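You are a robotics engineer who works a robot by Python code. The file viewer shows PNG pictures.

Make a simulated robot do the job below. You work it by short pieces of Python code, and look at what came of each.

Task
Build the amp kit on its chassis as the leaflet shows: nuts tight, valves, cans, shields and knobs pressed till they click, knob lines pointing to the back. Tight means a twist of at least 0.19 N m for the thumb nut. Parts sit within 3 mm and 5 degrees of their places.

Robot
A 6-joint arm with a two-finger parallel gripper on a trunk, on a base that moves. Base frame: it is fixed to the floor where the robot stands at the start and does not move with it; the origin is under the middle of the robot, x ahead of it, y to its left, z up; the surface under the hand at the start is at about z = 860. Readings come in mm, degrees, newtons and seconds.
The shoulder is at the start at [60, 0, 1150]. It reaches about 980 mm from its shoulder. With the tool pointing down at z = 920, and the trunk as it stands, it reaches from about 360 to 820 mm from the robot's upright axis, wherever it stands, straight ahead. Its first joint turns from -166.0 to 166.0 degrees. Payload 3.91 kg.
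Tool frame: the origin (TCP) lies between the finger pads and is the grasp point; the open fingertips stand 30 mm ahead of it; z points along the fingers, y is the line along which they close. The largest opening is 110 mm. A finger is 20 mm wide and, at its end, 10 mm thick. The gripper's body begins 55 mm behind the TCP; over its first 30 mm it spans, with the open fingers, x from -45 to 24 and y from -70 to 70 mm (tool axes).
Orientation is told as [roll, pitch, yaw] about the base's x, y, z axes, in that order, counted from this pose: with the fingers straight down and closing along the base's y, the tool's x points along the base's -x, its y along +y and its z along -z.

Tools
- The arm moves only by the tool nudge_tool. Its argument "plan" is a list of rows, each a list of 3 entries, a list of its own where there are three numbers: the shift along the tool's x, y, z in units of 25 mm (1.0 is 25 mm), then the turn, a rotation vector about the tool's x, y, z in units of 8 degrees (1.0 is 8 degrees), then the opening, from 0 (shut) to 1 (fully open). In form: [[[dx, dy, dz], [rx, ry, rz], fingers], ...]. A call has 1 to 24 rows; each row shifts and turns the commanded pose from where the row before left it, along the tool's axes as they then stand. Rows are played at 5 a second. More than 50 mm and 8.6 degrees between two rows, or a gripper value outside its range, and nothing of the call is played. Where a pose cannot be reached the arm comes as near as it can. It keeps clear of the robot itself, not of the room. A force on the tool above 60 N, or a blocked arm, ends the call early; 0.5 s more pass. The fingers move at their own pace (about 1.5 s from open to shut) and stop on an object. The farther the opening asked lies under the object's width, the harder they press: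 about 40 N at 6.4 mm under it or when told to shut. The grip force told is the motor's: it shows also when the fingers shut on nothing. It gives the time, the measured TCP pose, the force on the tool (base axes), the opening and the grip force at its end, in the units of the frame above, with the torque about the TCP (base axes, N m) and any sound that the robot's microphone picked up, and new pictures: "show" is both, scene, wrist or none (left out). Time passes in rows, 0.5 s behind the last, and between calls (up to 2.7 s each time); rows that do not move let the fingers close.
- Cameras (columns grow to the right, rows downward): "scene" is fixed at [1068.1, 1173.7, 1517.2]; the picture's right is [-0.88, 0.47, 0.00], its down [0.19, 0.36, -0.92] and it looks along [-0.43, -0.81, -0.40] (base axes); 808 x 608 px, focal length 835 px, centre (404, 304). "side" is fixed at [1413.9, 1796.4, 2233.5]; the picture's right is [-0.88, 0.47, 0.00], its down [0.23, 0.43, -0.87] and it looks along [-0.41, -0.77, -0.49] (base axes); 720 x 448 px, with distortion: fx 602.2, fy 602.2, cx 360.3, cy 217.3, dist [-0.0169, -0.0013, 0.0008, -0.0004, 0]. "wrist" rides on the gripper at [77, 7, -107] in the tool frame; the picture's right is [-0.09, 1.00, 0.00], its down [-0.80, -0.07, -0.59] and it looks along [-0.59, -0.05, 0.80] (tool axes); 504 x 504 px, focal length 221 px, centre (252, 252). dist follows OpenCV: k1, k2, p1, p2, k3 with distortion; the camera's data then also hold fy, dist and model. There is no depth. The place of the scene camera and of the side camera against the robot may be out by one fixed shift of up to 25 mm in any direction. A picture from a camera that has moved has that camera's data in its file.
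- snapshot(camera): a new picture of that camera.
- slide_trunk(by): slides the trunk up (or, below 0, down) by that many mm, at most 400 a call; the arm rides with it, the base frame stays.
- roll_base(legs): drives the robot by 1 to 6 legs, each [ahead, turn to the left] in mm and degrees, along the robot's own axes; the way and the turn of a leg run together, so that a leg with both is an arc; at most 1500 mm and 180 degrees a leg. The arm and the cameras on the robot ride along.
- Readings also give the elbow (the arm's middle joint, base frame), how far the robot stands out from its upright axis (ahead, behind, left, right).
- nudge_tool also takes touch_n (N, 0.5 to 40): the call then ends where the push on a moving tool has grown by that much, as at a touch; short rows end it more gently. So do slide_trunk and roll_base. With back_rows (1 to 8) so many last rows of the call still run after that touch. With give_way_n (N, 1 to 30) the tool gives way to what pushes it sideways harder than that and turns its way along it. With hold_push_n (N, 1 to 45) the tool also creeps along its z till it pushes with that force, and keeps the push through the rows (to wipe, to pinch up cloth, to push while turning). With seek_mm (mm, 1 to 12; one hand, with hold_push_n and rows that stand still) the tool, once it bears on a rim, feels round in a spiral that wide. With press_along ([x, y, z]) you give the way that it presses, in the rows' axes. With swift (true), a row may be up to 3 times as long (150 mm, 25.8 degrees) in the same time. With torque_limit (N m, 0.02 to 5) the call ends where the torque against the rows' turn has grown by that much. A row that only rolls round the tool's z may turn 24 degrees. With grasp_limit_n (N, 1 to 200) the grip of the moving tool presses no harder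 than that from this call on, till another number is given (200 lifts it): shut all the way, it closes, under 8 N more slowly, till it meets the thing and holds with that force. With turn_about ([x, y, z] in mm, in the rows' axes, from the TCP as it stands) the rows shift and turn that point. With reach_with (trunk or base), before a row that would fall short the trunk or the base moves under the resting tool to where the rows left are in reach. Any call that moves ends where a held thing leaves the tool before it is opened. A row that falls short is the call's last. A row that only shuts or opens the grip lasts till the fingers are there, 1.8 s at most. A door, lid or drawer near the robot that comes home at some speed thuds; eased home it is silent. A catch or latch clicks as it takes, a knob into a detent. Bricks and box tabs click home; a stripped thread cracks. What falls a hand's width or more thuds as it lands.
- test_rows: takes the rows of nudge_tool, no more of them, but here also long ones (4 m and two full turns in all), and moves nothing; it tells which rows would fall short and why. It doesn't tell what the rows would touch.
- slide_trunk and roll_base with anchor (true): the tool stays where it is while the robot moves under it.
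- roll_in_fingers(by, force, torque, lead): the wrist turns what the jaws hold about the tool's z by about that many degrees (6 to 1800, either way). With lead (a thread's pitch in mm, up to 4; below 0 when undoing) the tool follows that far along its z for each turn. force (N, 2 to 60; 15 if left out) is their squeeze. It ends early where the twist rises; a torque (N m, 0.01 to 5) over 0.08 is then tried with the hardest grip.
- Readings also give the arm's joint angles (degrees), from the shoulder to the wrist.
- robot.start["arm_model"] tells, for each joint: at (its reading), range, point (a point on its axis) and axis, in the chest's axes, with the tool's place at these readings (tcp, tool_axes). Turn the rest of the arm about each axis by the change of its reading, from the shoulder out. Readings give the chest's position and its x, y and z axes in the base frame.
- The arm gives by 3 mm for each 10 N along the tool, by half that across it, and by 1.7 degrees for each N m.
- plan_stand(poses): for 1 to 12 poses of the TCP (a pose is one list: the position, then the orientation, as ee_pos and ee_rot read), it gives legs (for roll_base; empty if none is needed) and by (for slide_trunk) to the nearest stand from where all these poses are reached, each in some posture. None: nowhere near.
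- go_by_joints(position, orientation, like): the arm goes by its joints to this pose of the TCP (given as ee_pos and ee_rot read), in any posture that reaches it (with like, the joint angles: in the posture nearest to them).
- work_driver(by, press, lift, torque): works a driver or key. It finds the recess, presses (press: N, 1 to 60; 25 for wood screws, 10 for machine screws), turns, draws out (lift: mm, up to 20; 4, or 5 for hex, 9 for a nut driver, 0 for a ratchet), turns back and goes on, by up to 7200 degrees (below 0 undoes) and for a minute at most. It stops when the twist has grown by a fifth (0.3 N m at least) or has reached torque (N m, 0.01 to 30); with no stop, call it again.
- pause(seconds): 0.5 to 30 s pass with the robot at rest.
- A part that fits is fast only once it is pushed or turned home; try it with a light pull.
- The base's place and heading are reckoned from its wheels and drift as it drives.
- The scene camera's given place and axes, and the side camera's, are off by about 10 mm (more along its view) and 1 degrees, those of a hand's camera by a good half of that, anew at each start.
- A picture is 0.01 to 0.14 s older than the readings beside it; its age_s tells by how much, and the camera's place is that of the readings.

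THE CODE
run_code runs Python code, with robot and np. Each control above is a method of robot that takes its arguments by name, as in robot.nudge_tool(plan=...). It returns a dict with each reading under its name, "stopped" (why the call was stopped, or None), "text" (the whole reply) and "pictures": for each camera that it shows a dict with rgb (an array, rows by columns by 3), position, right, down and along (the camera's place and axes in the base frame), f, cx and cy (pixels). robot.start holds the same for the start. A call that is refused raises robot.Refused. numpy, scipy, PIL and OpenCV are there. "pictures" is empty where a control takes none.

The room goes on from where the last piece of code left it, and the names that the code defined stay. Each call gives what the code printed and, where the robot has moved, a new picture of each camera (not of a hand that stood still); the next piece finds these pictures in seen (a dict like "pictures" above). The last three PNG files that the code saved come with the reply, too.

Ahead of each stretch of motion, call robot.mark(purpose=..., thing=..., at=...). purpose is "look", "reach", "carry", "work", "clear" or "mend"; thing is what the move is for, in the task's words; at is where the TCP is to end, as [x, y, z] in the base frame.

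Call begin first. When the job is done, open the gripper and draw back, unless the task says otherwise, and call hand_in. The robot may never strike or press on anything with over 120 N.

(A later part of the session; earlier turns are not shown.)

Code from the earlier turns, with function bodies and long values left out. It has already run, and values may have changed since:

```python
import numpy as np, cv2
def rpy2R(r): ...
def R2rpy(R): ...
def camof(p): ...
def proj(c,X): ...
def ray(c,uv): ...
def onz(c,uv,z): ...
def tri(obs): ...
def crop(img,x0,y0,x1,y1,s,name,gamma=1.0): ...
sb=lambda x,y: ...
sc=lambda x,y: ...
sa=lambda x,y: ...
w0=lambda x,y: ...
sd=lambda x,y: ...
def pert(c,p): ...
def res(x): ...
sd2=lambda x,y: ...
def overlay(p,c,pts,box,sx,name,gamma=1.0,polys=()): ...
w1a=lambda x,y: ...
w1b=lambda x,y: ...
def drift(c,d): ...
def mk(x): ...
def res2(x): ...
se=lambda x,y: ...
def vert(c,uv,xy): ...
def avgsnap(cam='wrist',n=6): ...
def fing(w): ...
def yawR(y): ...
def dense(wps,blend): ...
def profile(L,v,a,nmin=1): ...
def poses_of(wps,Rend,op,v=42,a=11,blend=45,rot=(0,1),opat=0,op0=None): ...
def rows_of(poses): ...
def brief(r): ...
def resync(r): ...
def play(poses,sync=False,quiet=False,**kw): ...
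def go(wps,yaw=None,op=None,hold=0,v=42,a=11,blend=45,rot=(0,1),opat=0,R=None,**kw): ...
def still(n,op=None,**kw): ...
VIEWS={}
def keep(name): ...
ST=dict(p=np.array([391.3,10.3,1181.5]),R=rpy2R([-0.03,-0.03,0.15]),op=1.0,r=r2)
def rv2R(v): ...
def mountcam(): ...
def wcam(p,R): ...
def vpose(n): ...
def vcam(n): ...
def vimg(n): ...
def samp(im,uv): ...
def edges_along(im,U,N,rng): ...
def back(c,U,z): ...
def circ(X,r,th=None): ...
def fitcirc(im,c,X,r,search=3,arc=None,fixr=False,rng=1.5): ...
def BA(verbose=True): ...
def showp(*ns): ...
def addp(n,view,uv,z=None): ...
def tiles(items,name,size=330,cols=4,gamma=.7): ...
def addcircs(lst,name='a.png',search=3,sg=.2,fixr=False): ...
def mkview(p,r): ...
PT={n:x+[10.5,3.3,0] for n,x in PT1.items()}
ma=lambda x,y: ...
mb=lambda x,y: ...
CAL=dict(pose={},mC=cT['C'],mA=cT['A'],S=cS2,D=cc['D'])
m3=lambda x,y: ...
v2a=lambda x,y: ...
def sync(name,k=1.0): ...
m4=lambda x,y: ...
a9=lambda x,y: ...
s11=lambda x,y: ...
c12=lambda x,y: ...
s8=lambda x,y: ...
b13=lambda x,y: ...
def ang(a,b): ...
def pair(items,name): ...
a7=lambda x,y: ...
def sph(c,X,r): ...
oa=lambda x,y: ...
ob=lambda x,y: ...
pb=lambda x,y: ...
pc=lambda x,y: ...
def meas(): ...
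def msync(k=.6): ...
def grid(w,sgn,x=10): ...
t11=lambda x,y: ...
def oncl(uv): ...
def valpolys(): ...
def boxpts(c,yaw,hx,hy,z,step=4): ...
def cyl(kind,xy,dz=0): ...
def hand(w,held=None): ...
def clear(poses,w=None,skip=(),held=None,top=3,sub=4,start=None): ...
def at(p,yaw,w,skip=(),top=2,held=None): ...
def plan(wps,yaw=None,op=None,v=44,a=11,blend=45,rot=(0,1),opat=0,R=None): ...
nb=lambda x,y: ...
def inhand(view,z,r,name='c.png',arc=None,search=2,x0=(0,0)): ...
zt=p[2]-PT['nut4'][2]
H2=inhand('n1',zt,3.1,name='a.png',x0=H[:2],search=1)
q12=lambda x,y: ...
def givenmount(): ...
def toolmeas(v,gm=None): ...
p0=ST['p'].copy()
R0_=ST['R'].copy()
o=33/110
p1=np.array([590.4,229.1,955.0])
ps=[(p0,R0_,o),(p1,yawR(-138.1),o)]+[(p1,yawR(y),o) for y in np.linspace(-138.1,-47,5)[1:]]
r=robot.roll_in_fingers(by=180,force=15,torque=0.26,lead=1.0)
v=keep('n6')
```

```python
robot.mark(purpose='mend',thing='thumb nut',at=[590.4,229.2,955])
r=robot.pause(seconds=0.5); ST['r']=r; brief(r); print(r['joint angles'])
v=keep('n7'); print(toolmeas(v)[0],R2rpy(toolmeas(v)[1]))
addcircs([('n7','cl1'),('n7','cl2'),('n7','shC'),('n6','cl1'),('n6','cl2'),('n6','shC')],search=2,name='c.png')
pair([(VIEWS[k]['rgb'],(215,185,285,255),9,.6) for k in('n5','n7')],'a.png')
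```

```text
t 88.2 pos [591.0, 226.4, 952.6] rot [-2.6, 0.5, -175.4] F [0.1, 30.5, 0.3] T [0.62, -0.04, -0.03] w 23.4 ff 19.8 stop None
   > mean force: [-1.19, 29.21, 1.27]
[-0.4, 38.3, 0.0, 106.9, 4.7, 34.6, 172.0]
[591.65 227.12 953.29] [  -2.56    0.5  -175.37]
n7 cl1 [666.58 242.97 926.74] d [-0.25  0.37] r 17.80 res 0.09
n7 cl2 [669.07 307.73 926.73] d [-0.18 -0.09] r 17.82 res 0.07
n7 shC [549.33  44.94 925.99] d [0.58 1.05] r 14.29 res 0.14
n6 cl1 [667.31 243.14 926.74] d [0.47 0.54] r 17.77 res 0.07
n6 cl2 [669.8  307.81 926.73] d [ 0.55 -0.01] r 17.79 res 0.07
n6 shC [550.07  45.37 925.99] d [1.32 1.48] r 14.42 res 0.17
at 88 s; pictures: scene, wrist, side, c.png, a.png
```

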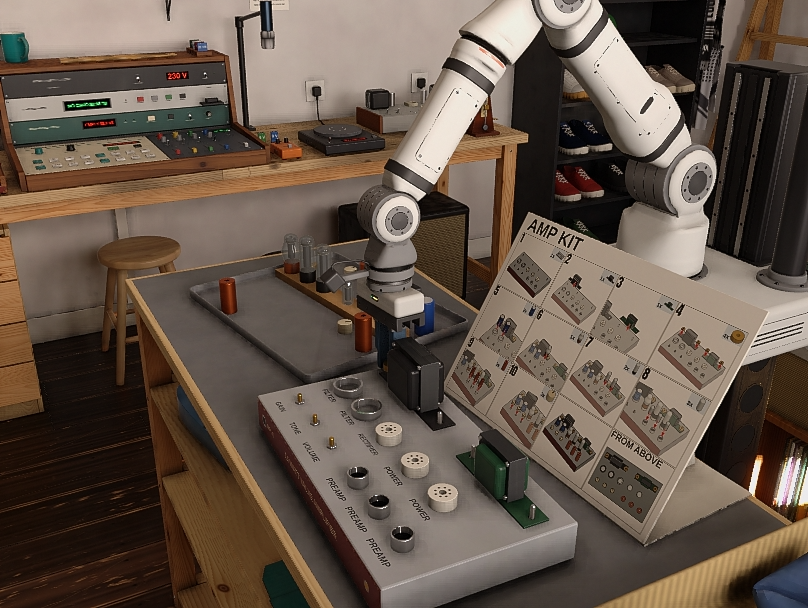

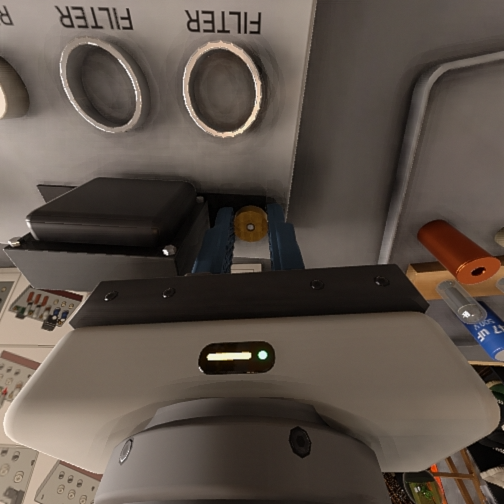

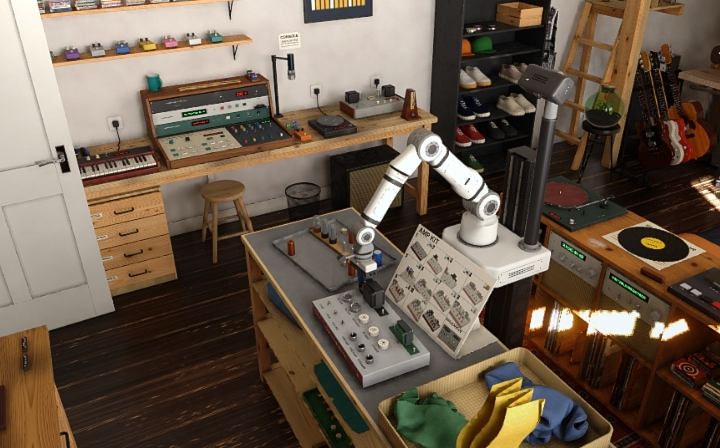

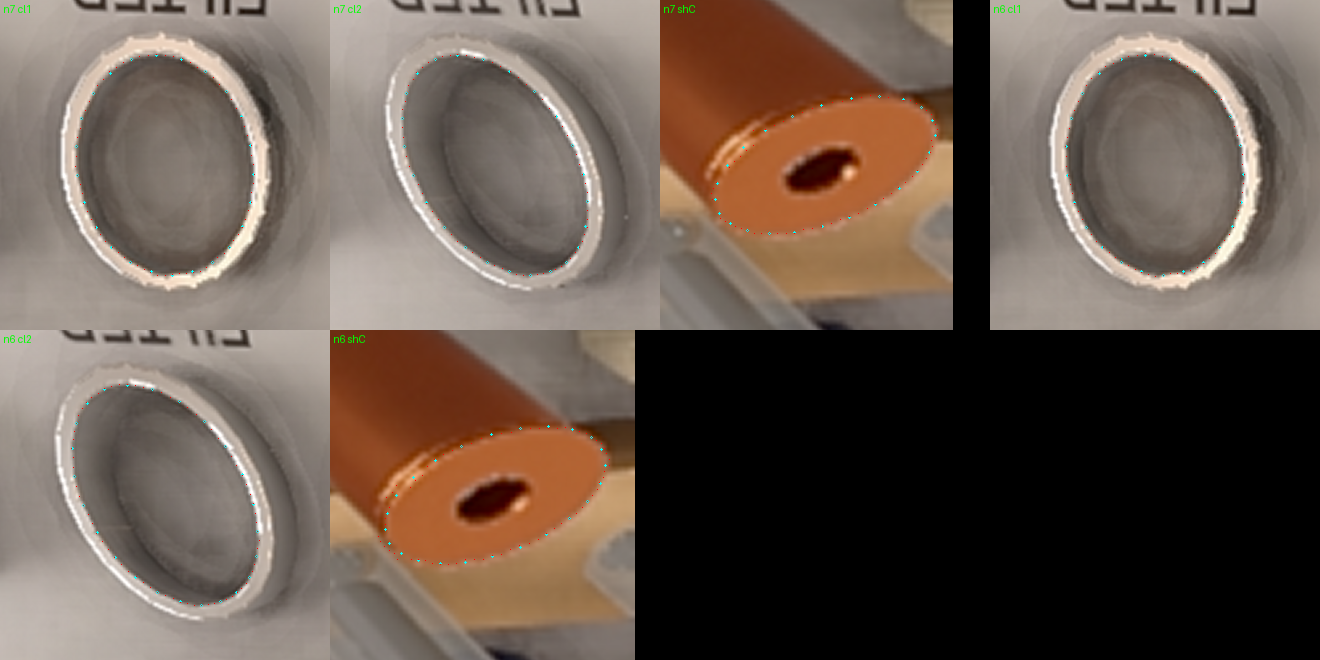

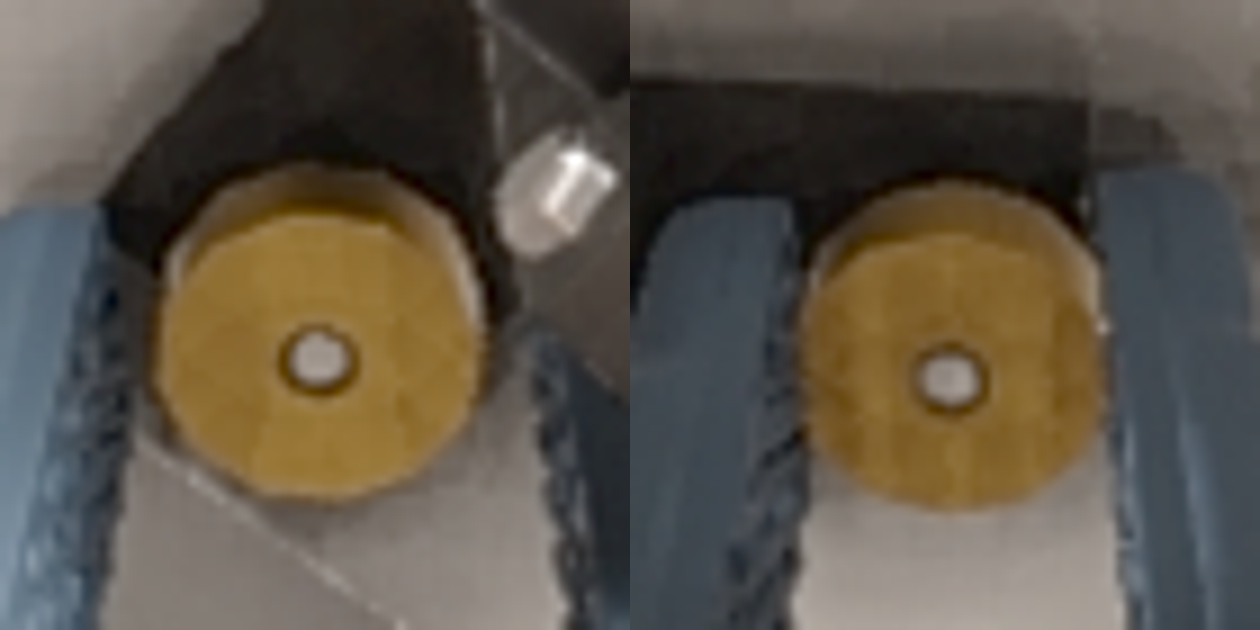

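```python
ST['p']=np.array([591.8,222.7,953.0]); ST['R']=rpy2R([-3.5,0.55,-175.5]); ST['op']=0.
p1=np.array([590.4,229.2,953.6]); R1=yawR(-170)
ps=poses_of([p1],R1,0.,v=2,a=2)
ps[-1]=(p1,R1,29.5/110); ps+=[(p1,R1,29.5/110)]*3
r=play(ps)
v=keep('n8'); print(toolmeas(v)[0],R2rpy(toolmeas(v)[1]))
pair([(VIEWS[k]['rgb'],(215,185,285,255),9,.6) for k in('n8',)],'a.png')
```

```text
t 88.9 pos [591.0, 226.7, 952.8] rot [-1.6, 0.5, -173.1] F [1.0, 32.8, 2.2] T [0.69, 0.01, -0.1] w 23.4 ff 19.1 stop None
   > out of reach, approached as far as the arm can: row 3 (row 3: joint 6 at its end (1 is at the shoulder); short by 4.0 mm and 2.0 degrees)
   > joints allow a turn about the tool's z of: [0.0, -340.0]
   cmd [590.4 229.2 953.6] meas-cmd [ 0.6 -2.5 -0.8] drot [-1.6  0.5 -3.1] J [-0.7, 38.2, 0.0, 107.0, 3.4, 34.5, 171.1] chest z 1149.2
[591.35 226.75 953.13] [  -1.64    0.51 -173.06]
at 89 s; pictures: scene, wrist, side, a.png
```

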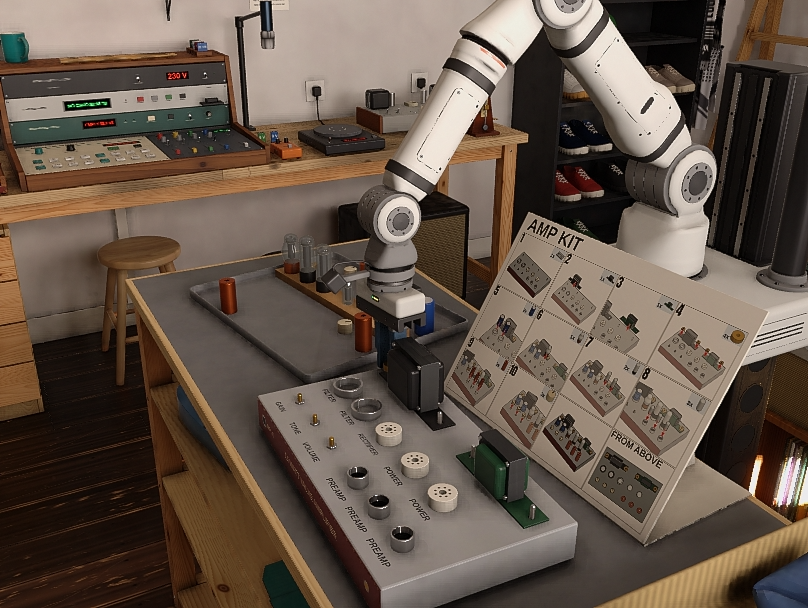

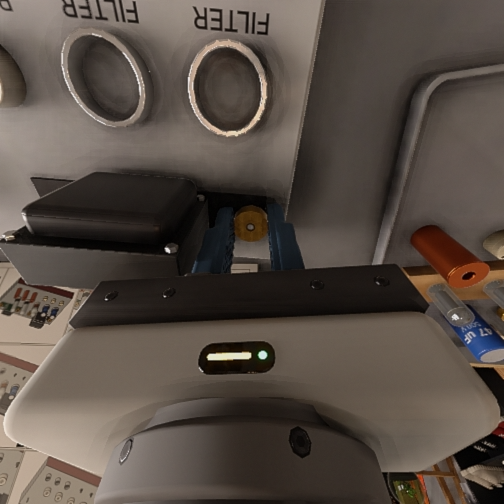

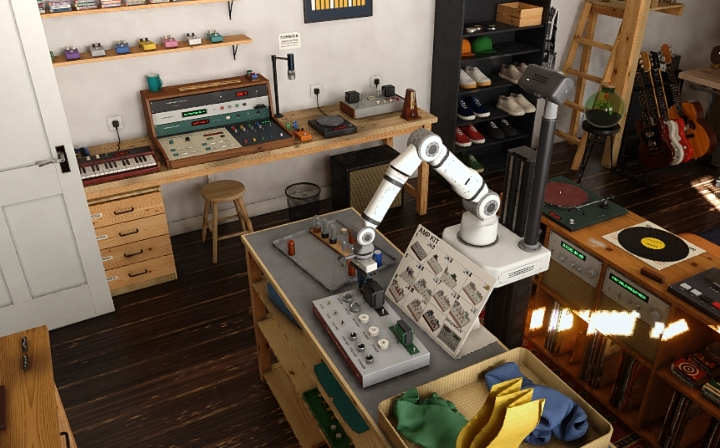

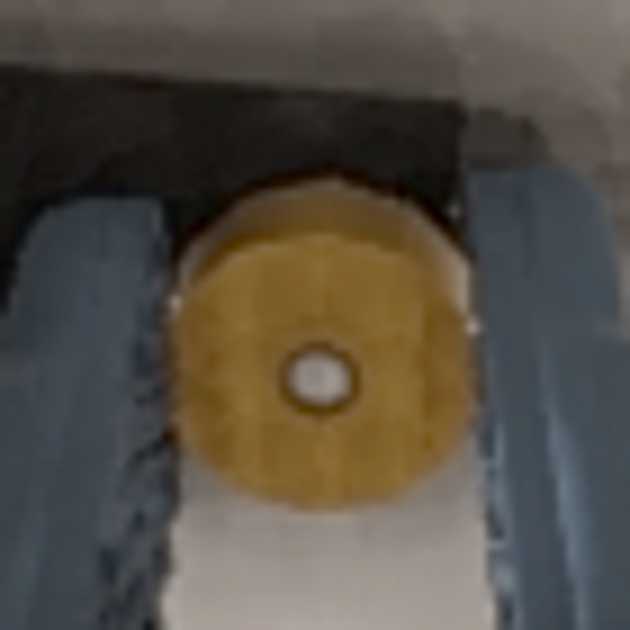

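```python
ST['p']=np.array([591.2,222.2,952.7]); ST['R']=rpy2R([-2.7,0.5,-173.2]); ST['op']=0.
p0=ST['p'].copy(); p1=np.array([590.4,229.2,953.3])
ps=[(p0+(p1-p0)*t,rpy2R([-2.7*(1-t),0.5*(1-t),y]),0.) for t,y in((.3,-165.5),(.7,-160),(1,-158))]
ps+=[ps[-1]]*3
t=robot.test_rows(plan=rows_of(ps)); print(t['text'])
if 'every row' in t['text']:
    r=play(ps)
    v=keep('n9'); print(toolmeas(v)[0],R2rpy(toolmeas(v)[1]))
```

```text
every row is in reach
t 90.2 pos [590.9, 228.9, 953.2] rot [1.0, -0.4, -158.1] F [0.5, 16.0, 2.5] T [0.58, 0.03, -0.04] w 23.0 ff 18.5 stop None
   > mean force: [0.57, 15.72, 3.48]
   > joints allow a turn about the tool's z of: [10.0, -330.0]
   cmd [590.4 229.2 953.3] meas-cmd [ 0.5 -0.3 -0.1] drot [ 1.  -0.4 -0.1] J [-2.1, 38.3, 0.0, 106.7, -1.7, 34.9, 161.7] chest z 1150.2
[591.51 228.92 953.48] [   0.97   -0.36 -158.07]
at 90 s; pictures: scene, wrist, side
```

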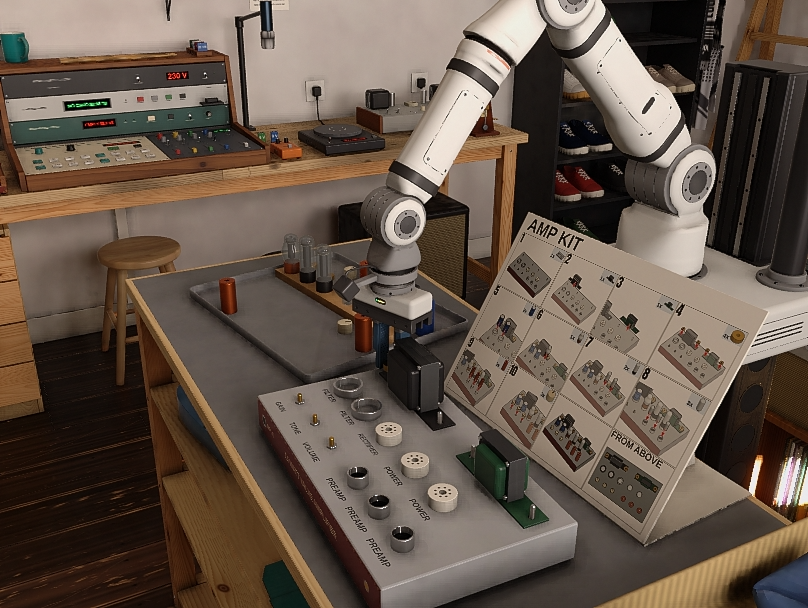

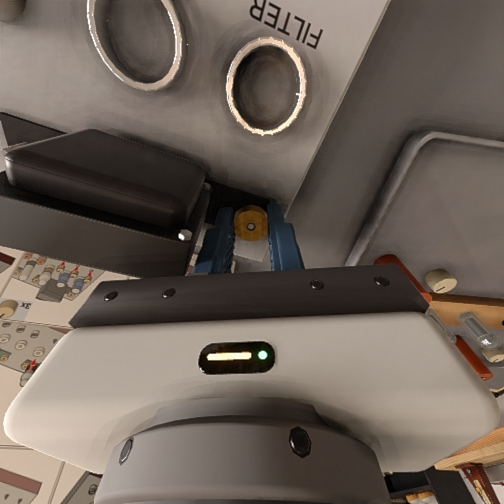

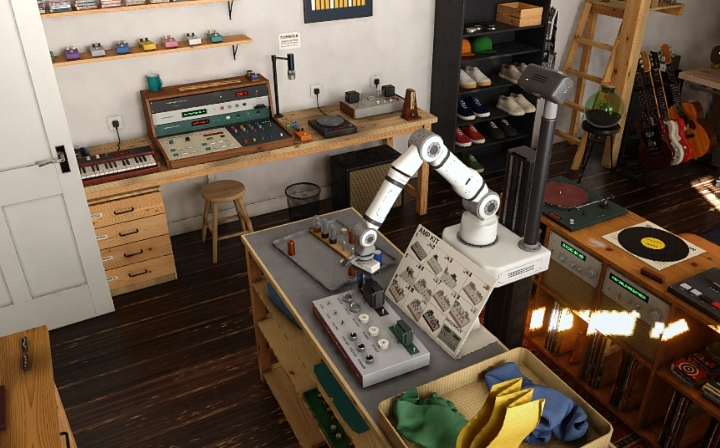

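```python
ST['p']=np.array([591.0,226.7,952.6])
p1=np.array([590.4,229.0,953.6])
ps=[(p1,yawR(-158),29.5/110),(p1,yawR(-146),29.5/110),(p1,yawR(-134),29.5/110)]+[(p1,yawR(-134),29.5/110)]*2
r=play(ps)
v=keep('n10'); print(toolmeas(v)[0],R2rpy(toolmeas(v)[1]))
addcircs([('n10','cl1'),('n10','cl2',[(170,290)])],search=2,name='c.png')
BA()
p,R=vpose('n10'); print(p,R2rpy(R))
X=inhand('n10',18.5,2.0,name='b.png',search=2); print(p+R@X,PT['st1t'])
pair([(VIEWS[k]['rgb'],(215,185,285,255),9,.6) for k in('n4','n10')],'a.png')
```

```text
t 92.0 pos [590.1, 227.1, 953.5] rot [1.6, -1.4, -133.5] F [0.2, 0.2, -0.8] T [0.0, 0.0, -0.02] w 29.8 ff 0.1 stop None
   > mean force: [-0.11, 0.06, 0.17]
   > joints allow a turn about the tool's z of: [30.0, -310.0]
   cmd [590.4 229.  953.6] meas-cmd [-0.3 -1.9 -0.1] drot [ 1.6 -1.4  0.5] J [-2.4, 38.1, 0.0, 107.2, -3.7, 34.7, 139.1] chest z 1150.0
[590.06 226.57 953.63] [   1.53   -1.41 -133.47]
n10 cl1 [666.66 243.44 926.74] d [-0.17  0.85] r 17.74 res 0.13
n10 cl2 [669.29 308.15 926.73] d [0.05 0.33] r 18.00 res 0.08
cost 119.5 n 399 mount [  77.4     8.56 -116.02] [ 0.44 -0.29 -0.05] sd [0.22 0.16 0.48 0.04 0.06 0.04] fing [-0.36  0.73  0.02]
scene [ 13.8   11.62 -10.73   0.36   0.15  -0.05] drift [10.14  1.9   0.05  0.19  0.5   0.04]
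   n0 [-0.08  0.36 -0.01  0.03 -0.   -0.01]
   n1 [ 0.37  0.21  0.31  0.02 -0.   -0.02]
   n2 [ 0.51 -0.18 -0.06 -0.01 -0.02 -0.07]
   n3 [-0.1   0.36 -0.44  0.01  0.03  0.02]
   n4 [-0.14 -0.37 -0.1  -0.02  0.01  0.08]
   n6 [-0.32 -0.18  0.35 -0.01  0.   -0.02]
   n7 [ 0.36  0.02  0.21 -0.01 -0.01 -0.05]
   n10 [ 0.   -0.26  0.16 -0.   -0.01  0.  ]
   big st1t S [ 0.01 -0.73]
   big st1t m6 [ 1.02 -0.28]
   fingers 1.7
[590.06 226.31 953.8 ] [   1.55   -1.41 -133.47]
   in hand [ 2.93 -1.57 18.5 ] r 2.05 res 0.01
[590.98 228.84 935.19] [590.29 229.16 931.47]
at 92 s; pictures: scene, wrist, side, c.png, b.png, a.png
```

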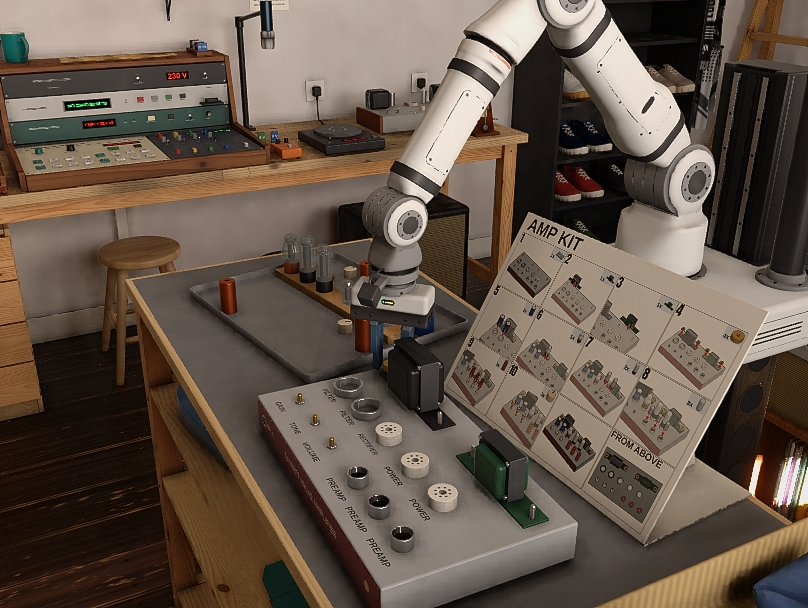

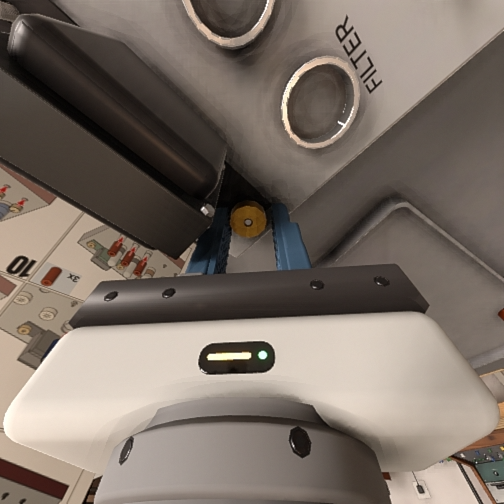

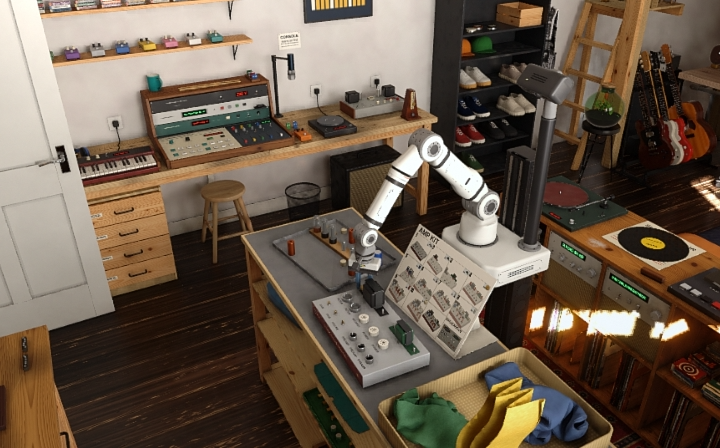

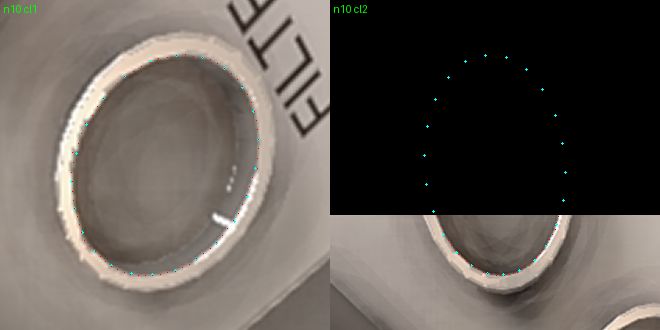

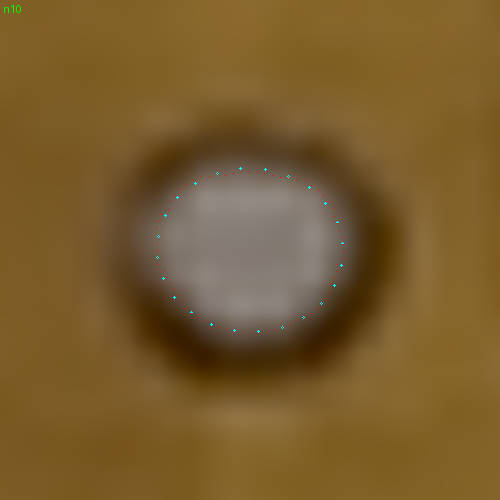

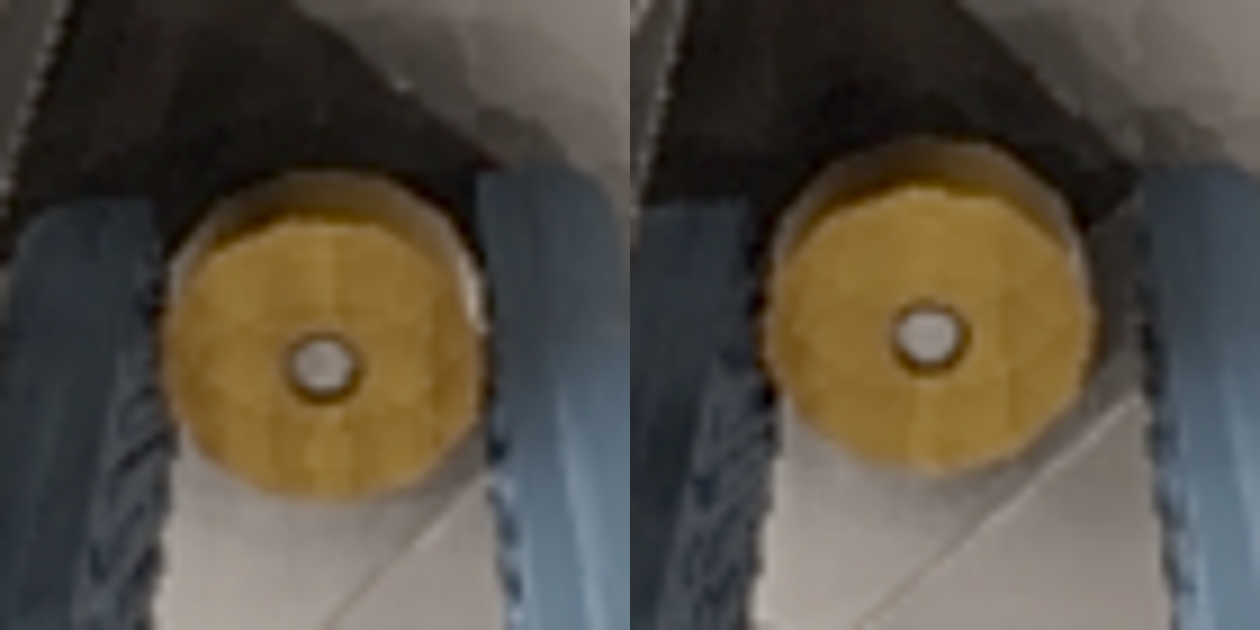

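```python
sync('n10',1.0)
o=33/110; p1=np.array([590.35,229.15,954.3])
ps=[(p1,yawR(-133.5),o)]+[(p1,yawR(y),o) for y in np.linspace(-133.5,-44,5)[1:]]
r=play(ps); msync(.7)
v=keep('n11')
def strokes(n,p,y0,deg=95.6,o=33/110,back=True):
    ps=[]
    for k in range(n):
        ps+=[(p,yawR(y0),0.)]+[(p,yawR(y0-deg*i/4),0.) for i in(1,2,3,4)]
        if back or k<n-1: ps+=[(p,yawR(y0-deg),o)]+[(p,yawR(y0-deg*i/4),o) for i in(3,2,1,0)]
    return ps
robot.mark(purpose='work',thing='thumb nut',at=[590.35,229.15,951])
ps=[(p1,yawR(-44),o)]+strokes(2,p1,-44,back=False)
r=play(ps,hold_push_n=4,torque_limit=0.1,grasp_limit_n=15)
v=keep('n12'); print(toolmeas(v)[0],R2rpy(toolmeas(v)[1]))
pair([(VIEWS[k]['rgb'],(220,190,280,250),8,.6) for k in('n4','n11','n12')],'a.png')
```

```text
at [590.06 226.31 953.8 ] [   1.55   -1.41 -133.47]
t 93.5 pos [590.9, 228.4, 954.0] rot [-0.3, -0.2, -44.2] F [-0.1, 0.5, 0.1] T [-0.01, -0.01, -0.02] w 32.4 ff 0.1 stop None
   > joints allow a turn about the tool's z of: [120.0, -220.0]
   cmd [590.35 229.15 954.3 ] meas-cmd [ 0.55 -0.75 -0.3 ] drot [-0.3 -0.2 -0.2] J [-2.0, 38.1, 0.0, 107.1, -0.4, 34.8, 46.6] chest z 1150.0
   meas [590.37 228.7  953.8 ] [ -0.26  -0.15 -44.16] err [ 0.02 -0.45 -0.5 ]
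t 100.3 pos [590.1, 230.0, 954.1] rot [-0.1, 0.3, -140.1] F [3.2, 0.4, 3.3] T [-0.08, -0.17, 0.02] w 24.7 ff 12.1 stop None
   > joints allow a turn about the tool's z of: [30.0, -310.0]
   cmd [590.35 229.15 954.3 ] meas-cmd [-0.25  0.85 -0.2 ] drot [-0.1  0.3 -0.5] J [-1.8, 38.0, 0.0, 107.0, 0.5, 34.7, 141.4] chest z 1150.0
[590.61 229.53 954.53] [  -0.12    0.29 -140.03]
at 100 s; pictures: scene, wrist, side, a.png
```

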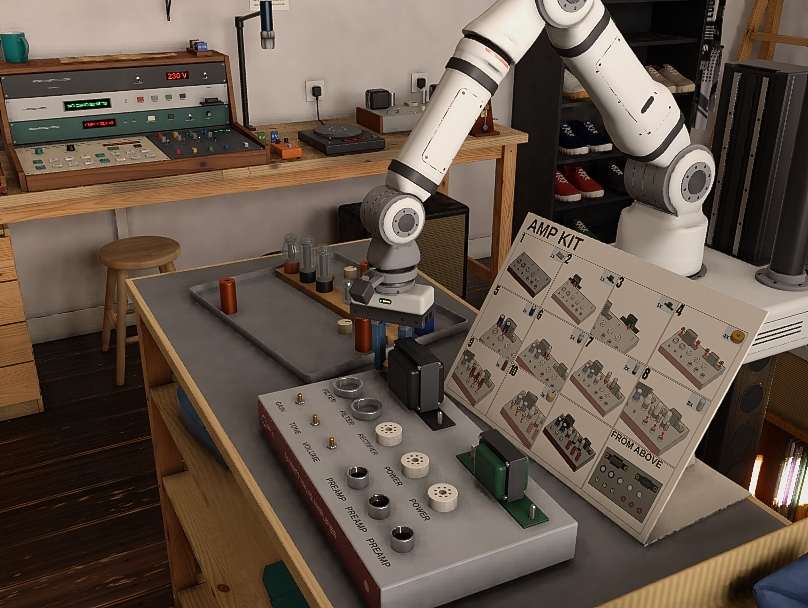

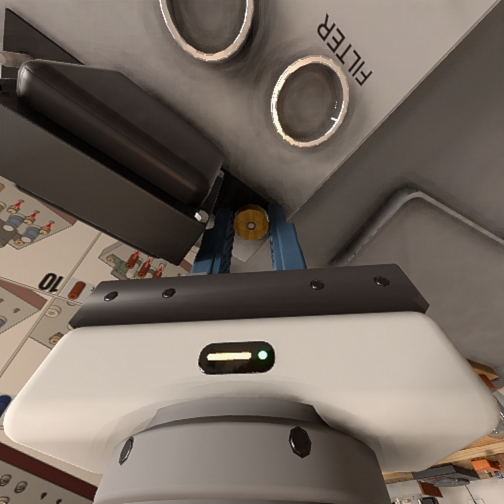

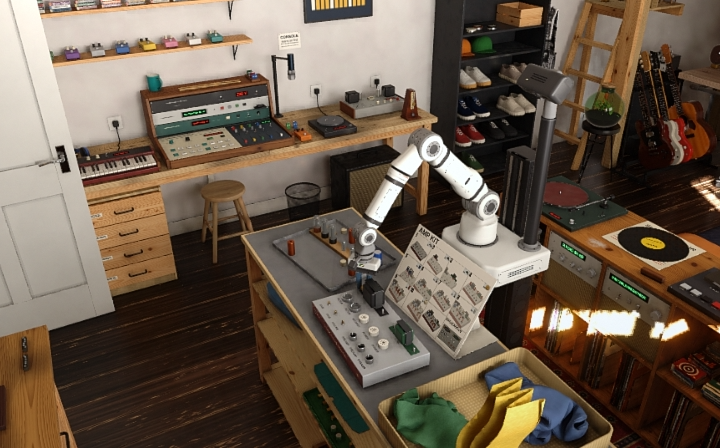

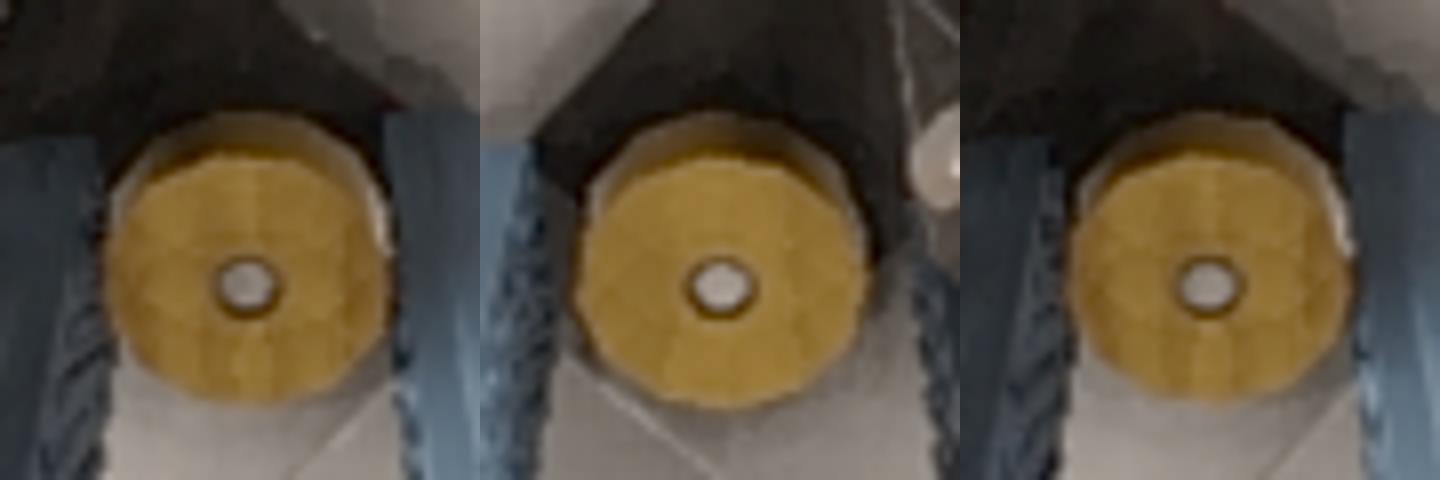

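```python
def nutdrop(view,name=None,z=None,verbose=True):
    p,R=vpose(view); mc=mountcam(); im=vimg(view); z=p[2]-934.8 if z is None else z
    X,r1,_,E1=fitcirc(im,mc,[0,0,z],2.05,search=3,rng=.6)
    Y,r2,_,E2=fitcirc(im,mc,X,12.6,search=2,arc=[(100,260)],fixr=True)
    Z,r3,_,E3=fitcirc(im,mc,X,12.6,search=2)
    k=(z-CAL['mC'][2])/CAL['mC'][0]
    if verbose: print(view,'tip',X,round(r1,2),'rim',Y[:2],Z[:2],round(r3,2),'tip above nut top: %.2f %.2f'%((Y[0]-X[0])*k,(Z[0]-X[0])*k))
    return (im,proj(mc,circ(Z,r3)),np.vstack([E1,E3]),view)
tiles([nutdrop(k) for k in('n4','n5','n6','n7','n8','n9','n10','n11','n12')],'a.png',size=400,cols=3,gamma=.6)
crop(avgsnap('scene',6)['rgb'],365,335,425,395,18,'b.png',.55)
```

```text
n4 tip [ 0.16  0.04 18.5 ] 2.05 rim [0.21 0.09] [0.02 0.04] 12.51 tip above nut top: 0.08 -0.24
n5 tip [ 0.6  -0.26 18.81] 2.02 rim [ 0.27 -0.34] [ 0.3  -0.28] 12.59 tip above nut top: -0.57 -0.53
n6 tip [-1.07 -2.53 18.48] 2.05 rim [-0.71 -2.45] [-0.96 -2.31] 12.41 tip above nut top: 0.61 0.19
n7 tip [-1.15 -0.29 18.66] 2.03 rim [-0.86 -0.24] [-1.12 -0.33] 12.39 tip above nut top: 0.50 0.06
n8 tip [-0.87 -0.3  18.31] 2.08 rim [-0.56 -0.18] [-0.88 -0.25] 12.32 tip above nut top: 0.53 -0.01
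n9 tip [-0.64  0.04 18.66] 2.03 rim [-0.27 -0.13] [-0.67  0.01] 12.23 tip above nut top: 0.65 -0.05
n10 tip [ 2.65 -1.61 19.  ] 2.05 rim [ 2.93 -1.67] [ 2.61 -1.67] 12.45 tip above nut top: 0.50 -0.07
n11 tip [-0.23 -0.53 18.99] 2.07 rim [-0.36 -0.63] [-0.44 -0.55] 12.55 tip above nut top: -0.22 -0.36
n12 tip [-0.65  0.06 19.73] 2.06 rim [-0.22  0.16] [-0.51  0.13] 12.43 tip above nut top: 0.77 0.26
at 100 s; pictures: a.png, b.png
```

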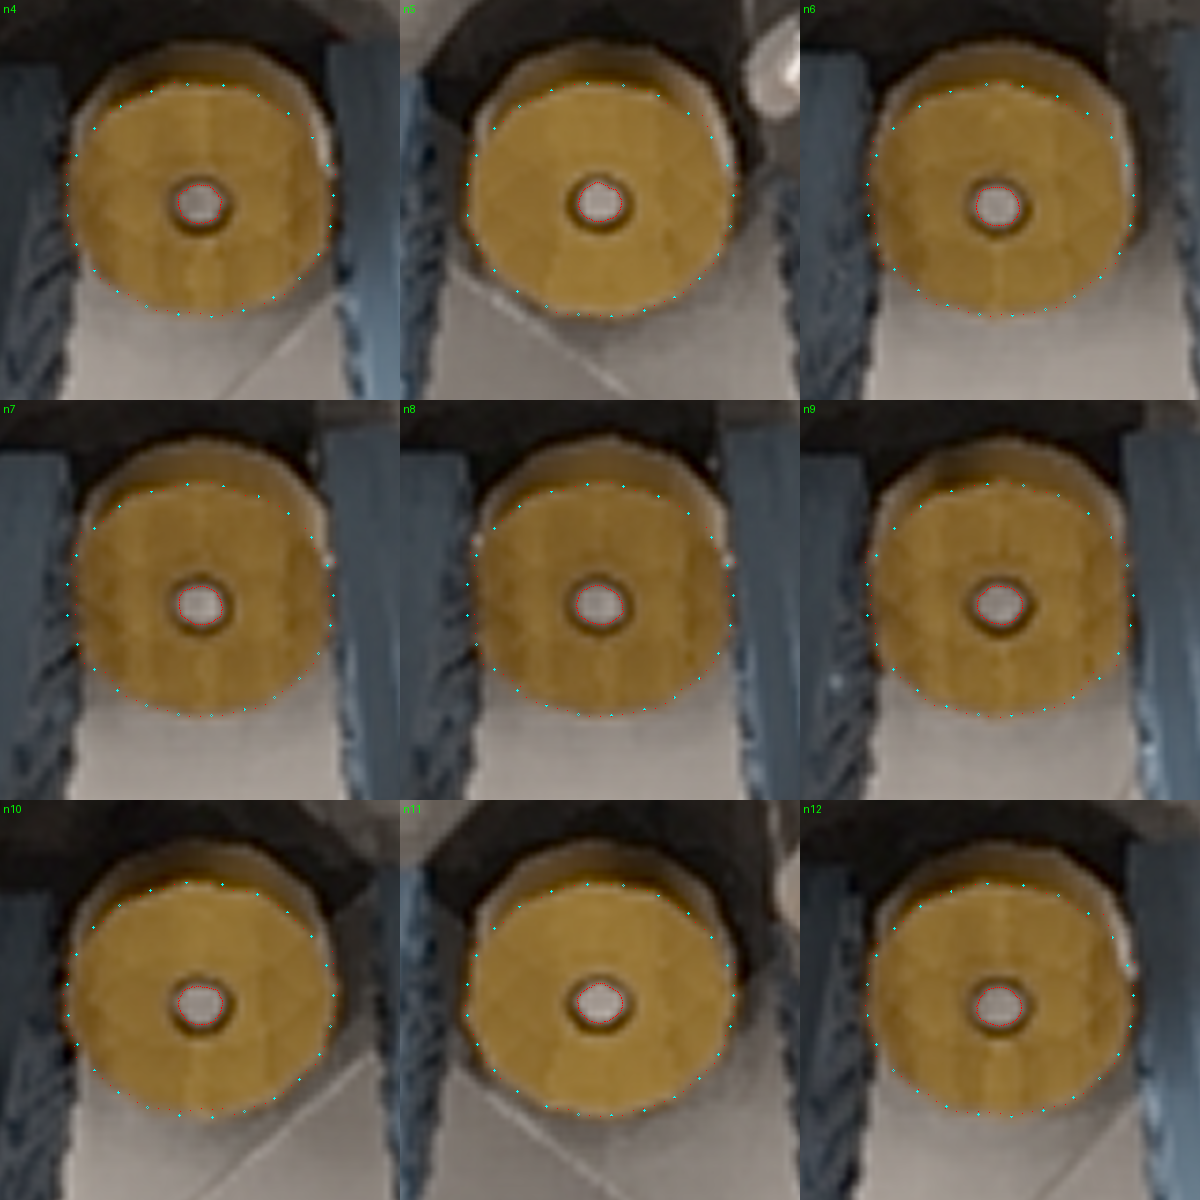

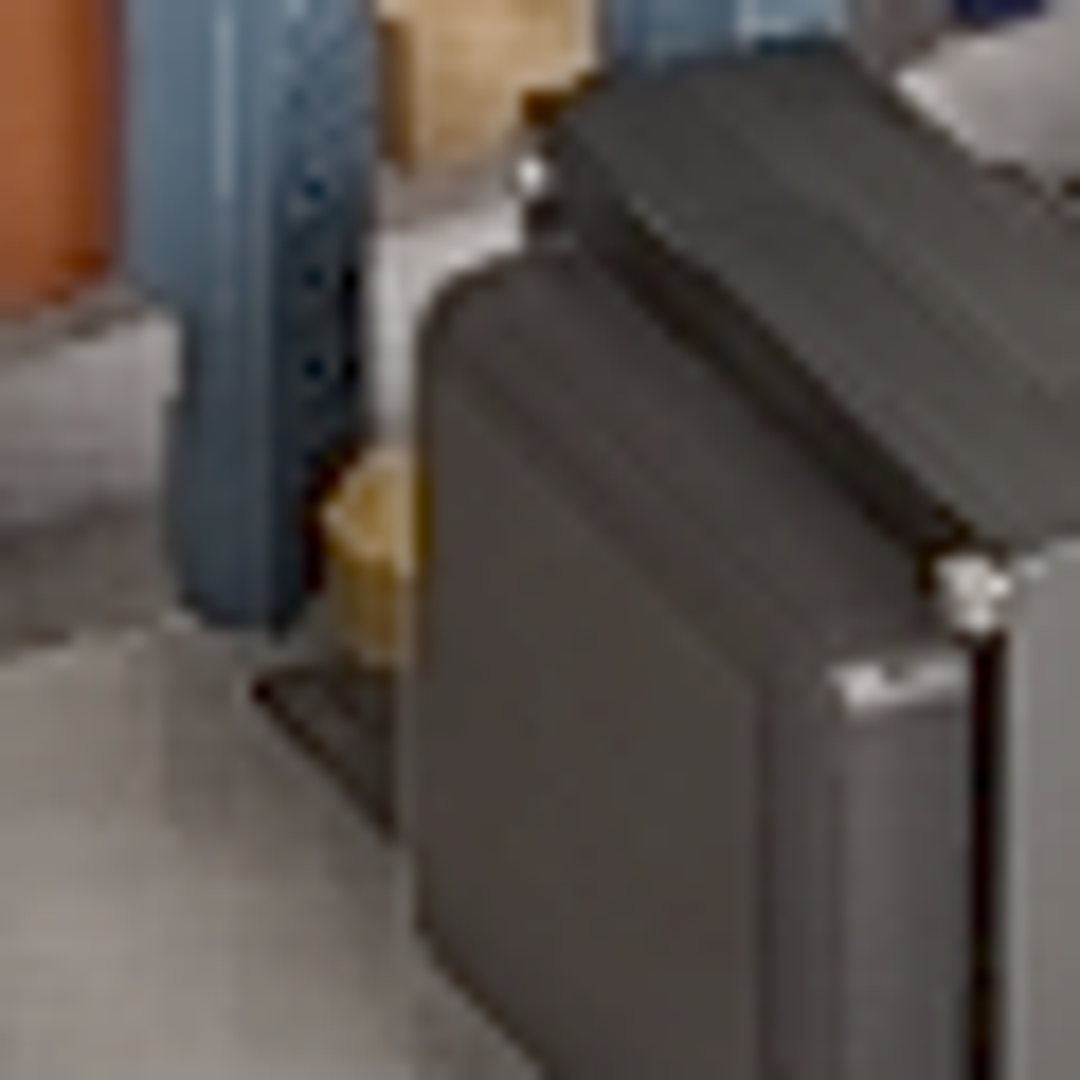

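```python
import datetime; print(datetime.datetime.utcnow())
ST['p'][2]=953.4
def back(p,y0,deg=95.6,o=33/110):
    return [(p,yawR(y0-deg),o)]+[(p,yawR(y0-deg*i/4),o) for i in(3,2,1,0)]
def fwd(p,y0,deg=95.6):
    return [(p,yawR(y0),0.)]+[(p,yawR(y0-deg*i/4),0.) for i in(1,2,3,4)]
pz=np.array([590.35,229.15,953.8]); tl=[]
for k in range(3):
    ps=back(pz,-44)+fwd(pz,-44); pz=pz-[0,0,.22]; ps+=back(pz,-44)+fwd(pz,-44); pz=pz-[0,0,.22]
    r=play(ps,torque_limit=0.1)
    keep('n%d'%(13+k)); tl.append(nutdrop('n%d'%(13+k)))
    if r['stopped']: break
tiles(tl,'a.png',size=400,cols=3,gamma=.6)
```

```text
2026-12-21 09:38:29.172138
t 107.6 pos [591.5, 229.2, 953.8] rot [-0.1, 0.2, -139.8] F [2.5, -1.6, 0.2] T [-0.03, -0.02, 0.02] w 24.4 ff 12.0 stop None
   > joints allow a turn about the tool's z of: [30.0, -310.0]
   cmd [590.35 229.15 953.58] meas-cmd [1.15 0.05 0.22] drot [-0.1  0.2 -0.2] J [-1.9, 38.3, 0.0, 106.9, 0.1, 34.8, 141.7] chest z 1150.1
Traceback (most recent call last):
  File "code52", line 12, in <module>
    keep('n%d'%(13+k)); tl.append(nutdrop('n%d'%(13+k)))
                                  ~~~~~~~^^^^^^^^^^^^^^
  File "code51", line 4, in nutdrop
    X,r1,_,E1=fitcirc(im,mc,[0,0,z],2.05,search=3,rng=.6)
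              ~~~~~~~^^^^^^^^^^^^^^^^^^^^^^^^^^^^^^^^^^^^
  File "code52", line 5, in back
    return [(p,yawR(y0-deg),o)]+[(p,yawR(y0-deg*i/4),o) for i in(3,2,1,0)]
               ~~~~^^^^^^^^
ValueError: setting an array element with a sequence. The requested array has an inhomogeneous shape after 1 dimensions. The detected shape was (3,) + inhomogeneous part.
at 108 s; pictures: scene, wrist, side
```

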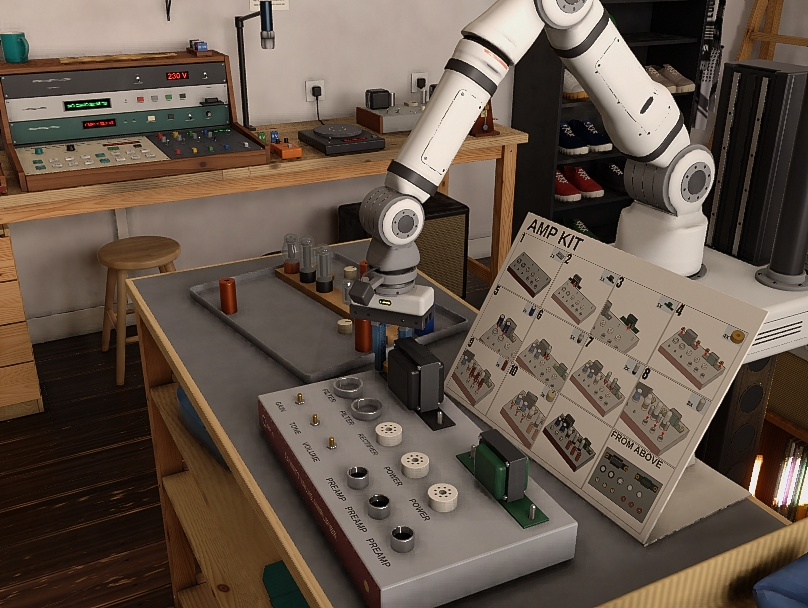

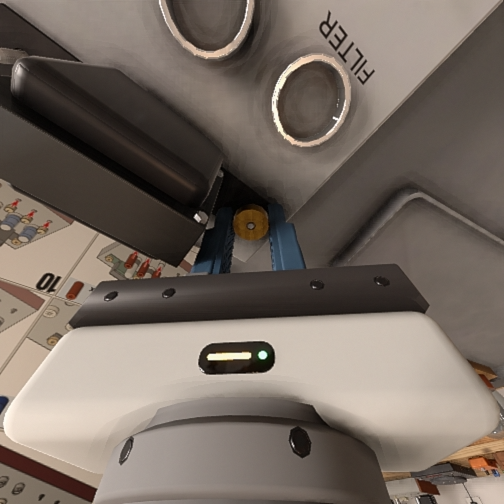

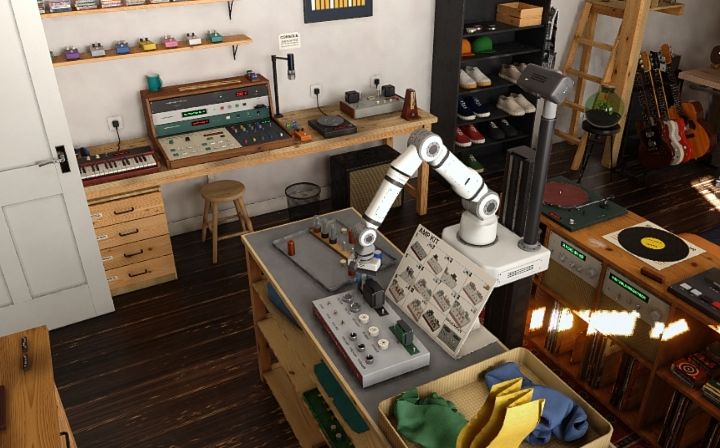

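```python
exec(open('lib3.py').read())
def sback(p,y0,deg=95.6,o=33/110):
    return [(p,yawR(y0-deg),o)]+[(p,yawR(y0-deg*i/4),o) for i in(3,2,1,0)]
tl=[nutdrop('n13')]
for k in range(1,3):
    ps=sback(pz,-44)+fwd(pz,-44); pz=pz-[0,0,.22]; ps+=sback(pz,-44)+fwd(pz,-44); pz=pz-[0,0,.22]
    r=play(ps,torque_limit=0.1)
    keep('n%d'%(13+k)); tl.append(nutdrop('n%d'%(13+k)))
    if r['stopped']: break
tiles(tl,'a.png',size=400,cols=3,gamma=.6)
```

```text
n13 tip [-0.32 -0.01 18.66] 2.07 rim [0.52 0.16] [0.16 0.06] 12.35 tip above nut top: 1.47 0.84
t 114.9 pos [590.5, 229.4, 950.9] rot [-0.1, 0.3, -139.8] F [2.4, -2.3, -0.2] T [0.0, -0.02, 0.01] w 24.2 ff 11.6 stop None
   > joints allow a turn about the tool's z of: [30.0, -310.0]
   cmd [590.35 229.15 953.14] meas-cmd [ 0.15  0.25 -2.24] drot [-0.1  0.3 -0.2] J [-1.8, 38.3, 0.0, 107.1, 0.4, 34.5, 141.4] chest z 1150.0
n14 tip [ 0.58  0.1  16.59] 2.05 rim [1.66 0.23] [1.2  0.17] 12.26 tip above nut top: 1.85 1.06
t 122.2 pos [590.8, 229.6, 951.1] rot [-0.2, 0.1, -140.1] F [1.4, -0.5, 0.8] T [-0.09, -0.06, 0.08] w 23.3 ff 12.0 stop None
   > joints allow a turn about the tool's z of: [30.0, -310.0]
   cmd [590.35 229.15 952.7 ] meas-cmd [ 0.45  0.45 -1.6 ] drot [-0.2  0.1 -0.5] J [-1.8, 38.4, 0.0, 106.8, 0.3, 34.9, 141.6] chest z 1150.0
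n15 tip [ 0.37  0.06 16.73] 1.98 rim [1.79 0.32] [1.2  0.26] 12.12 tip above nut top: 2.43 1.42
at 122 s; pictures: scene, wrist, side, a.png
```

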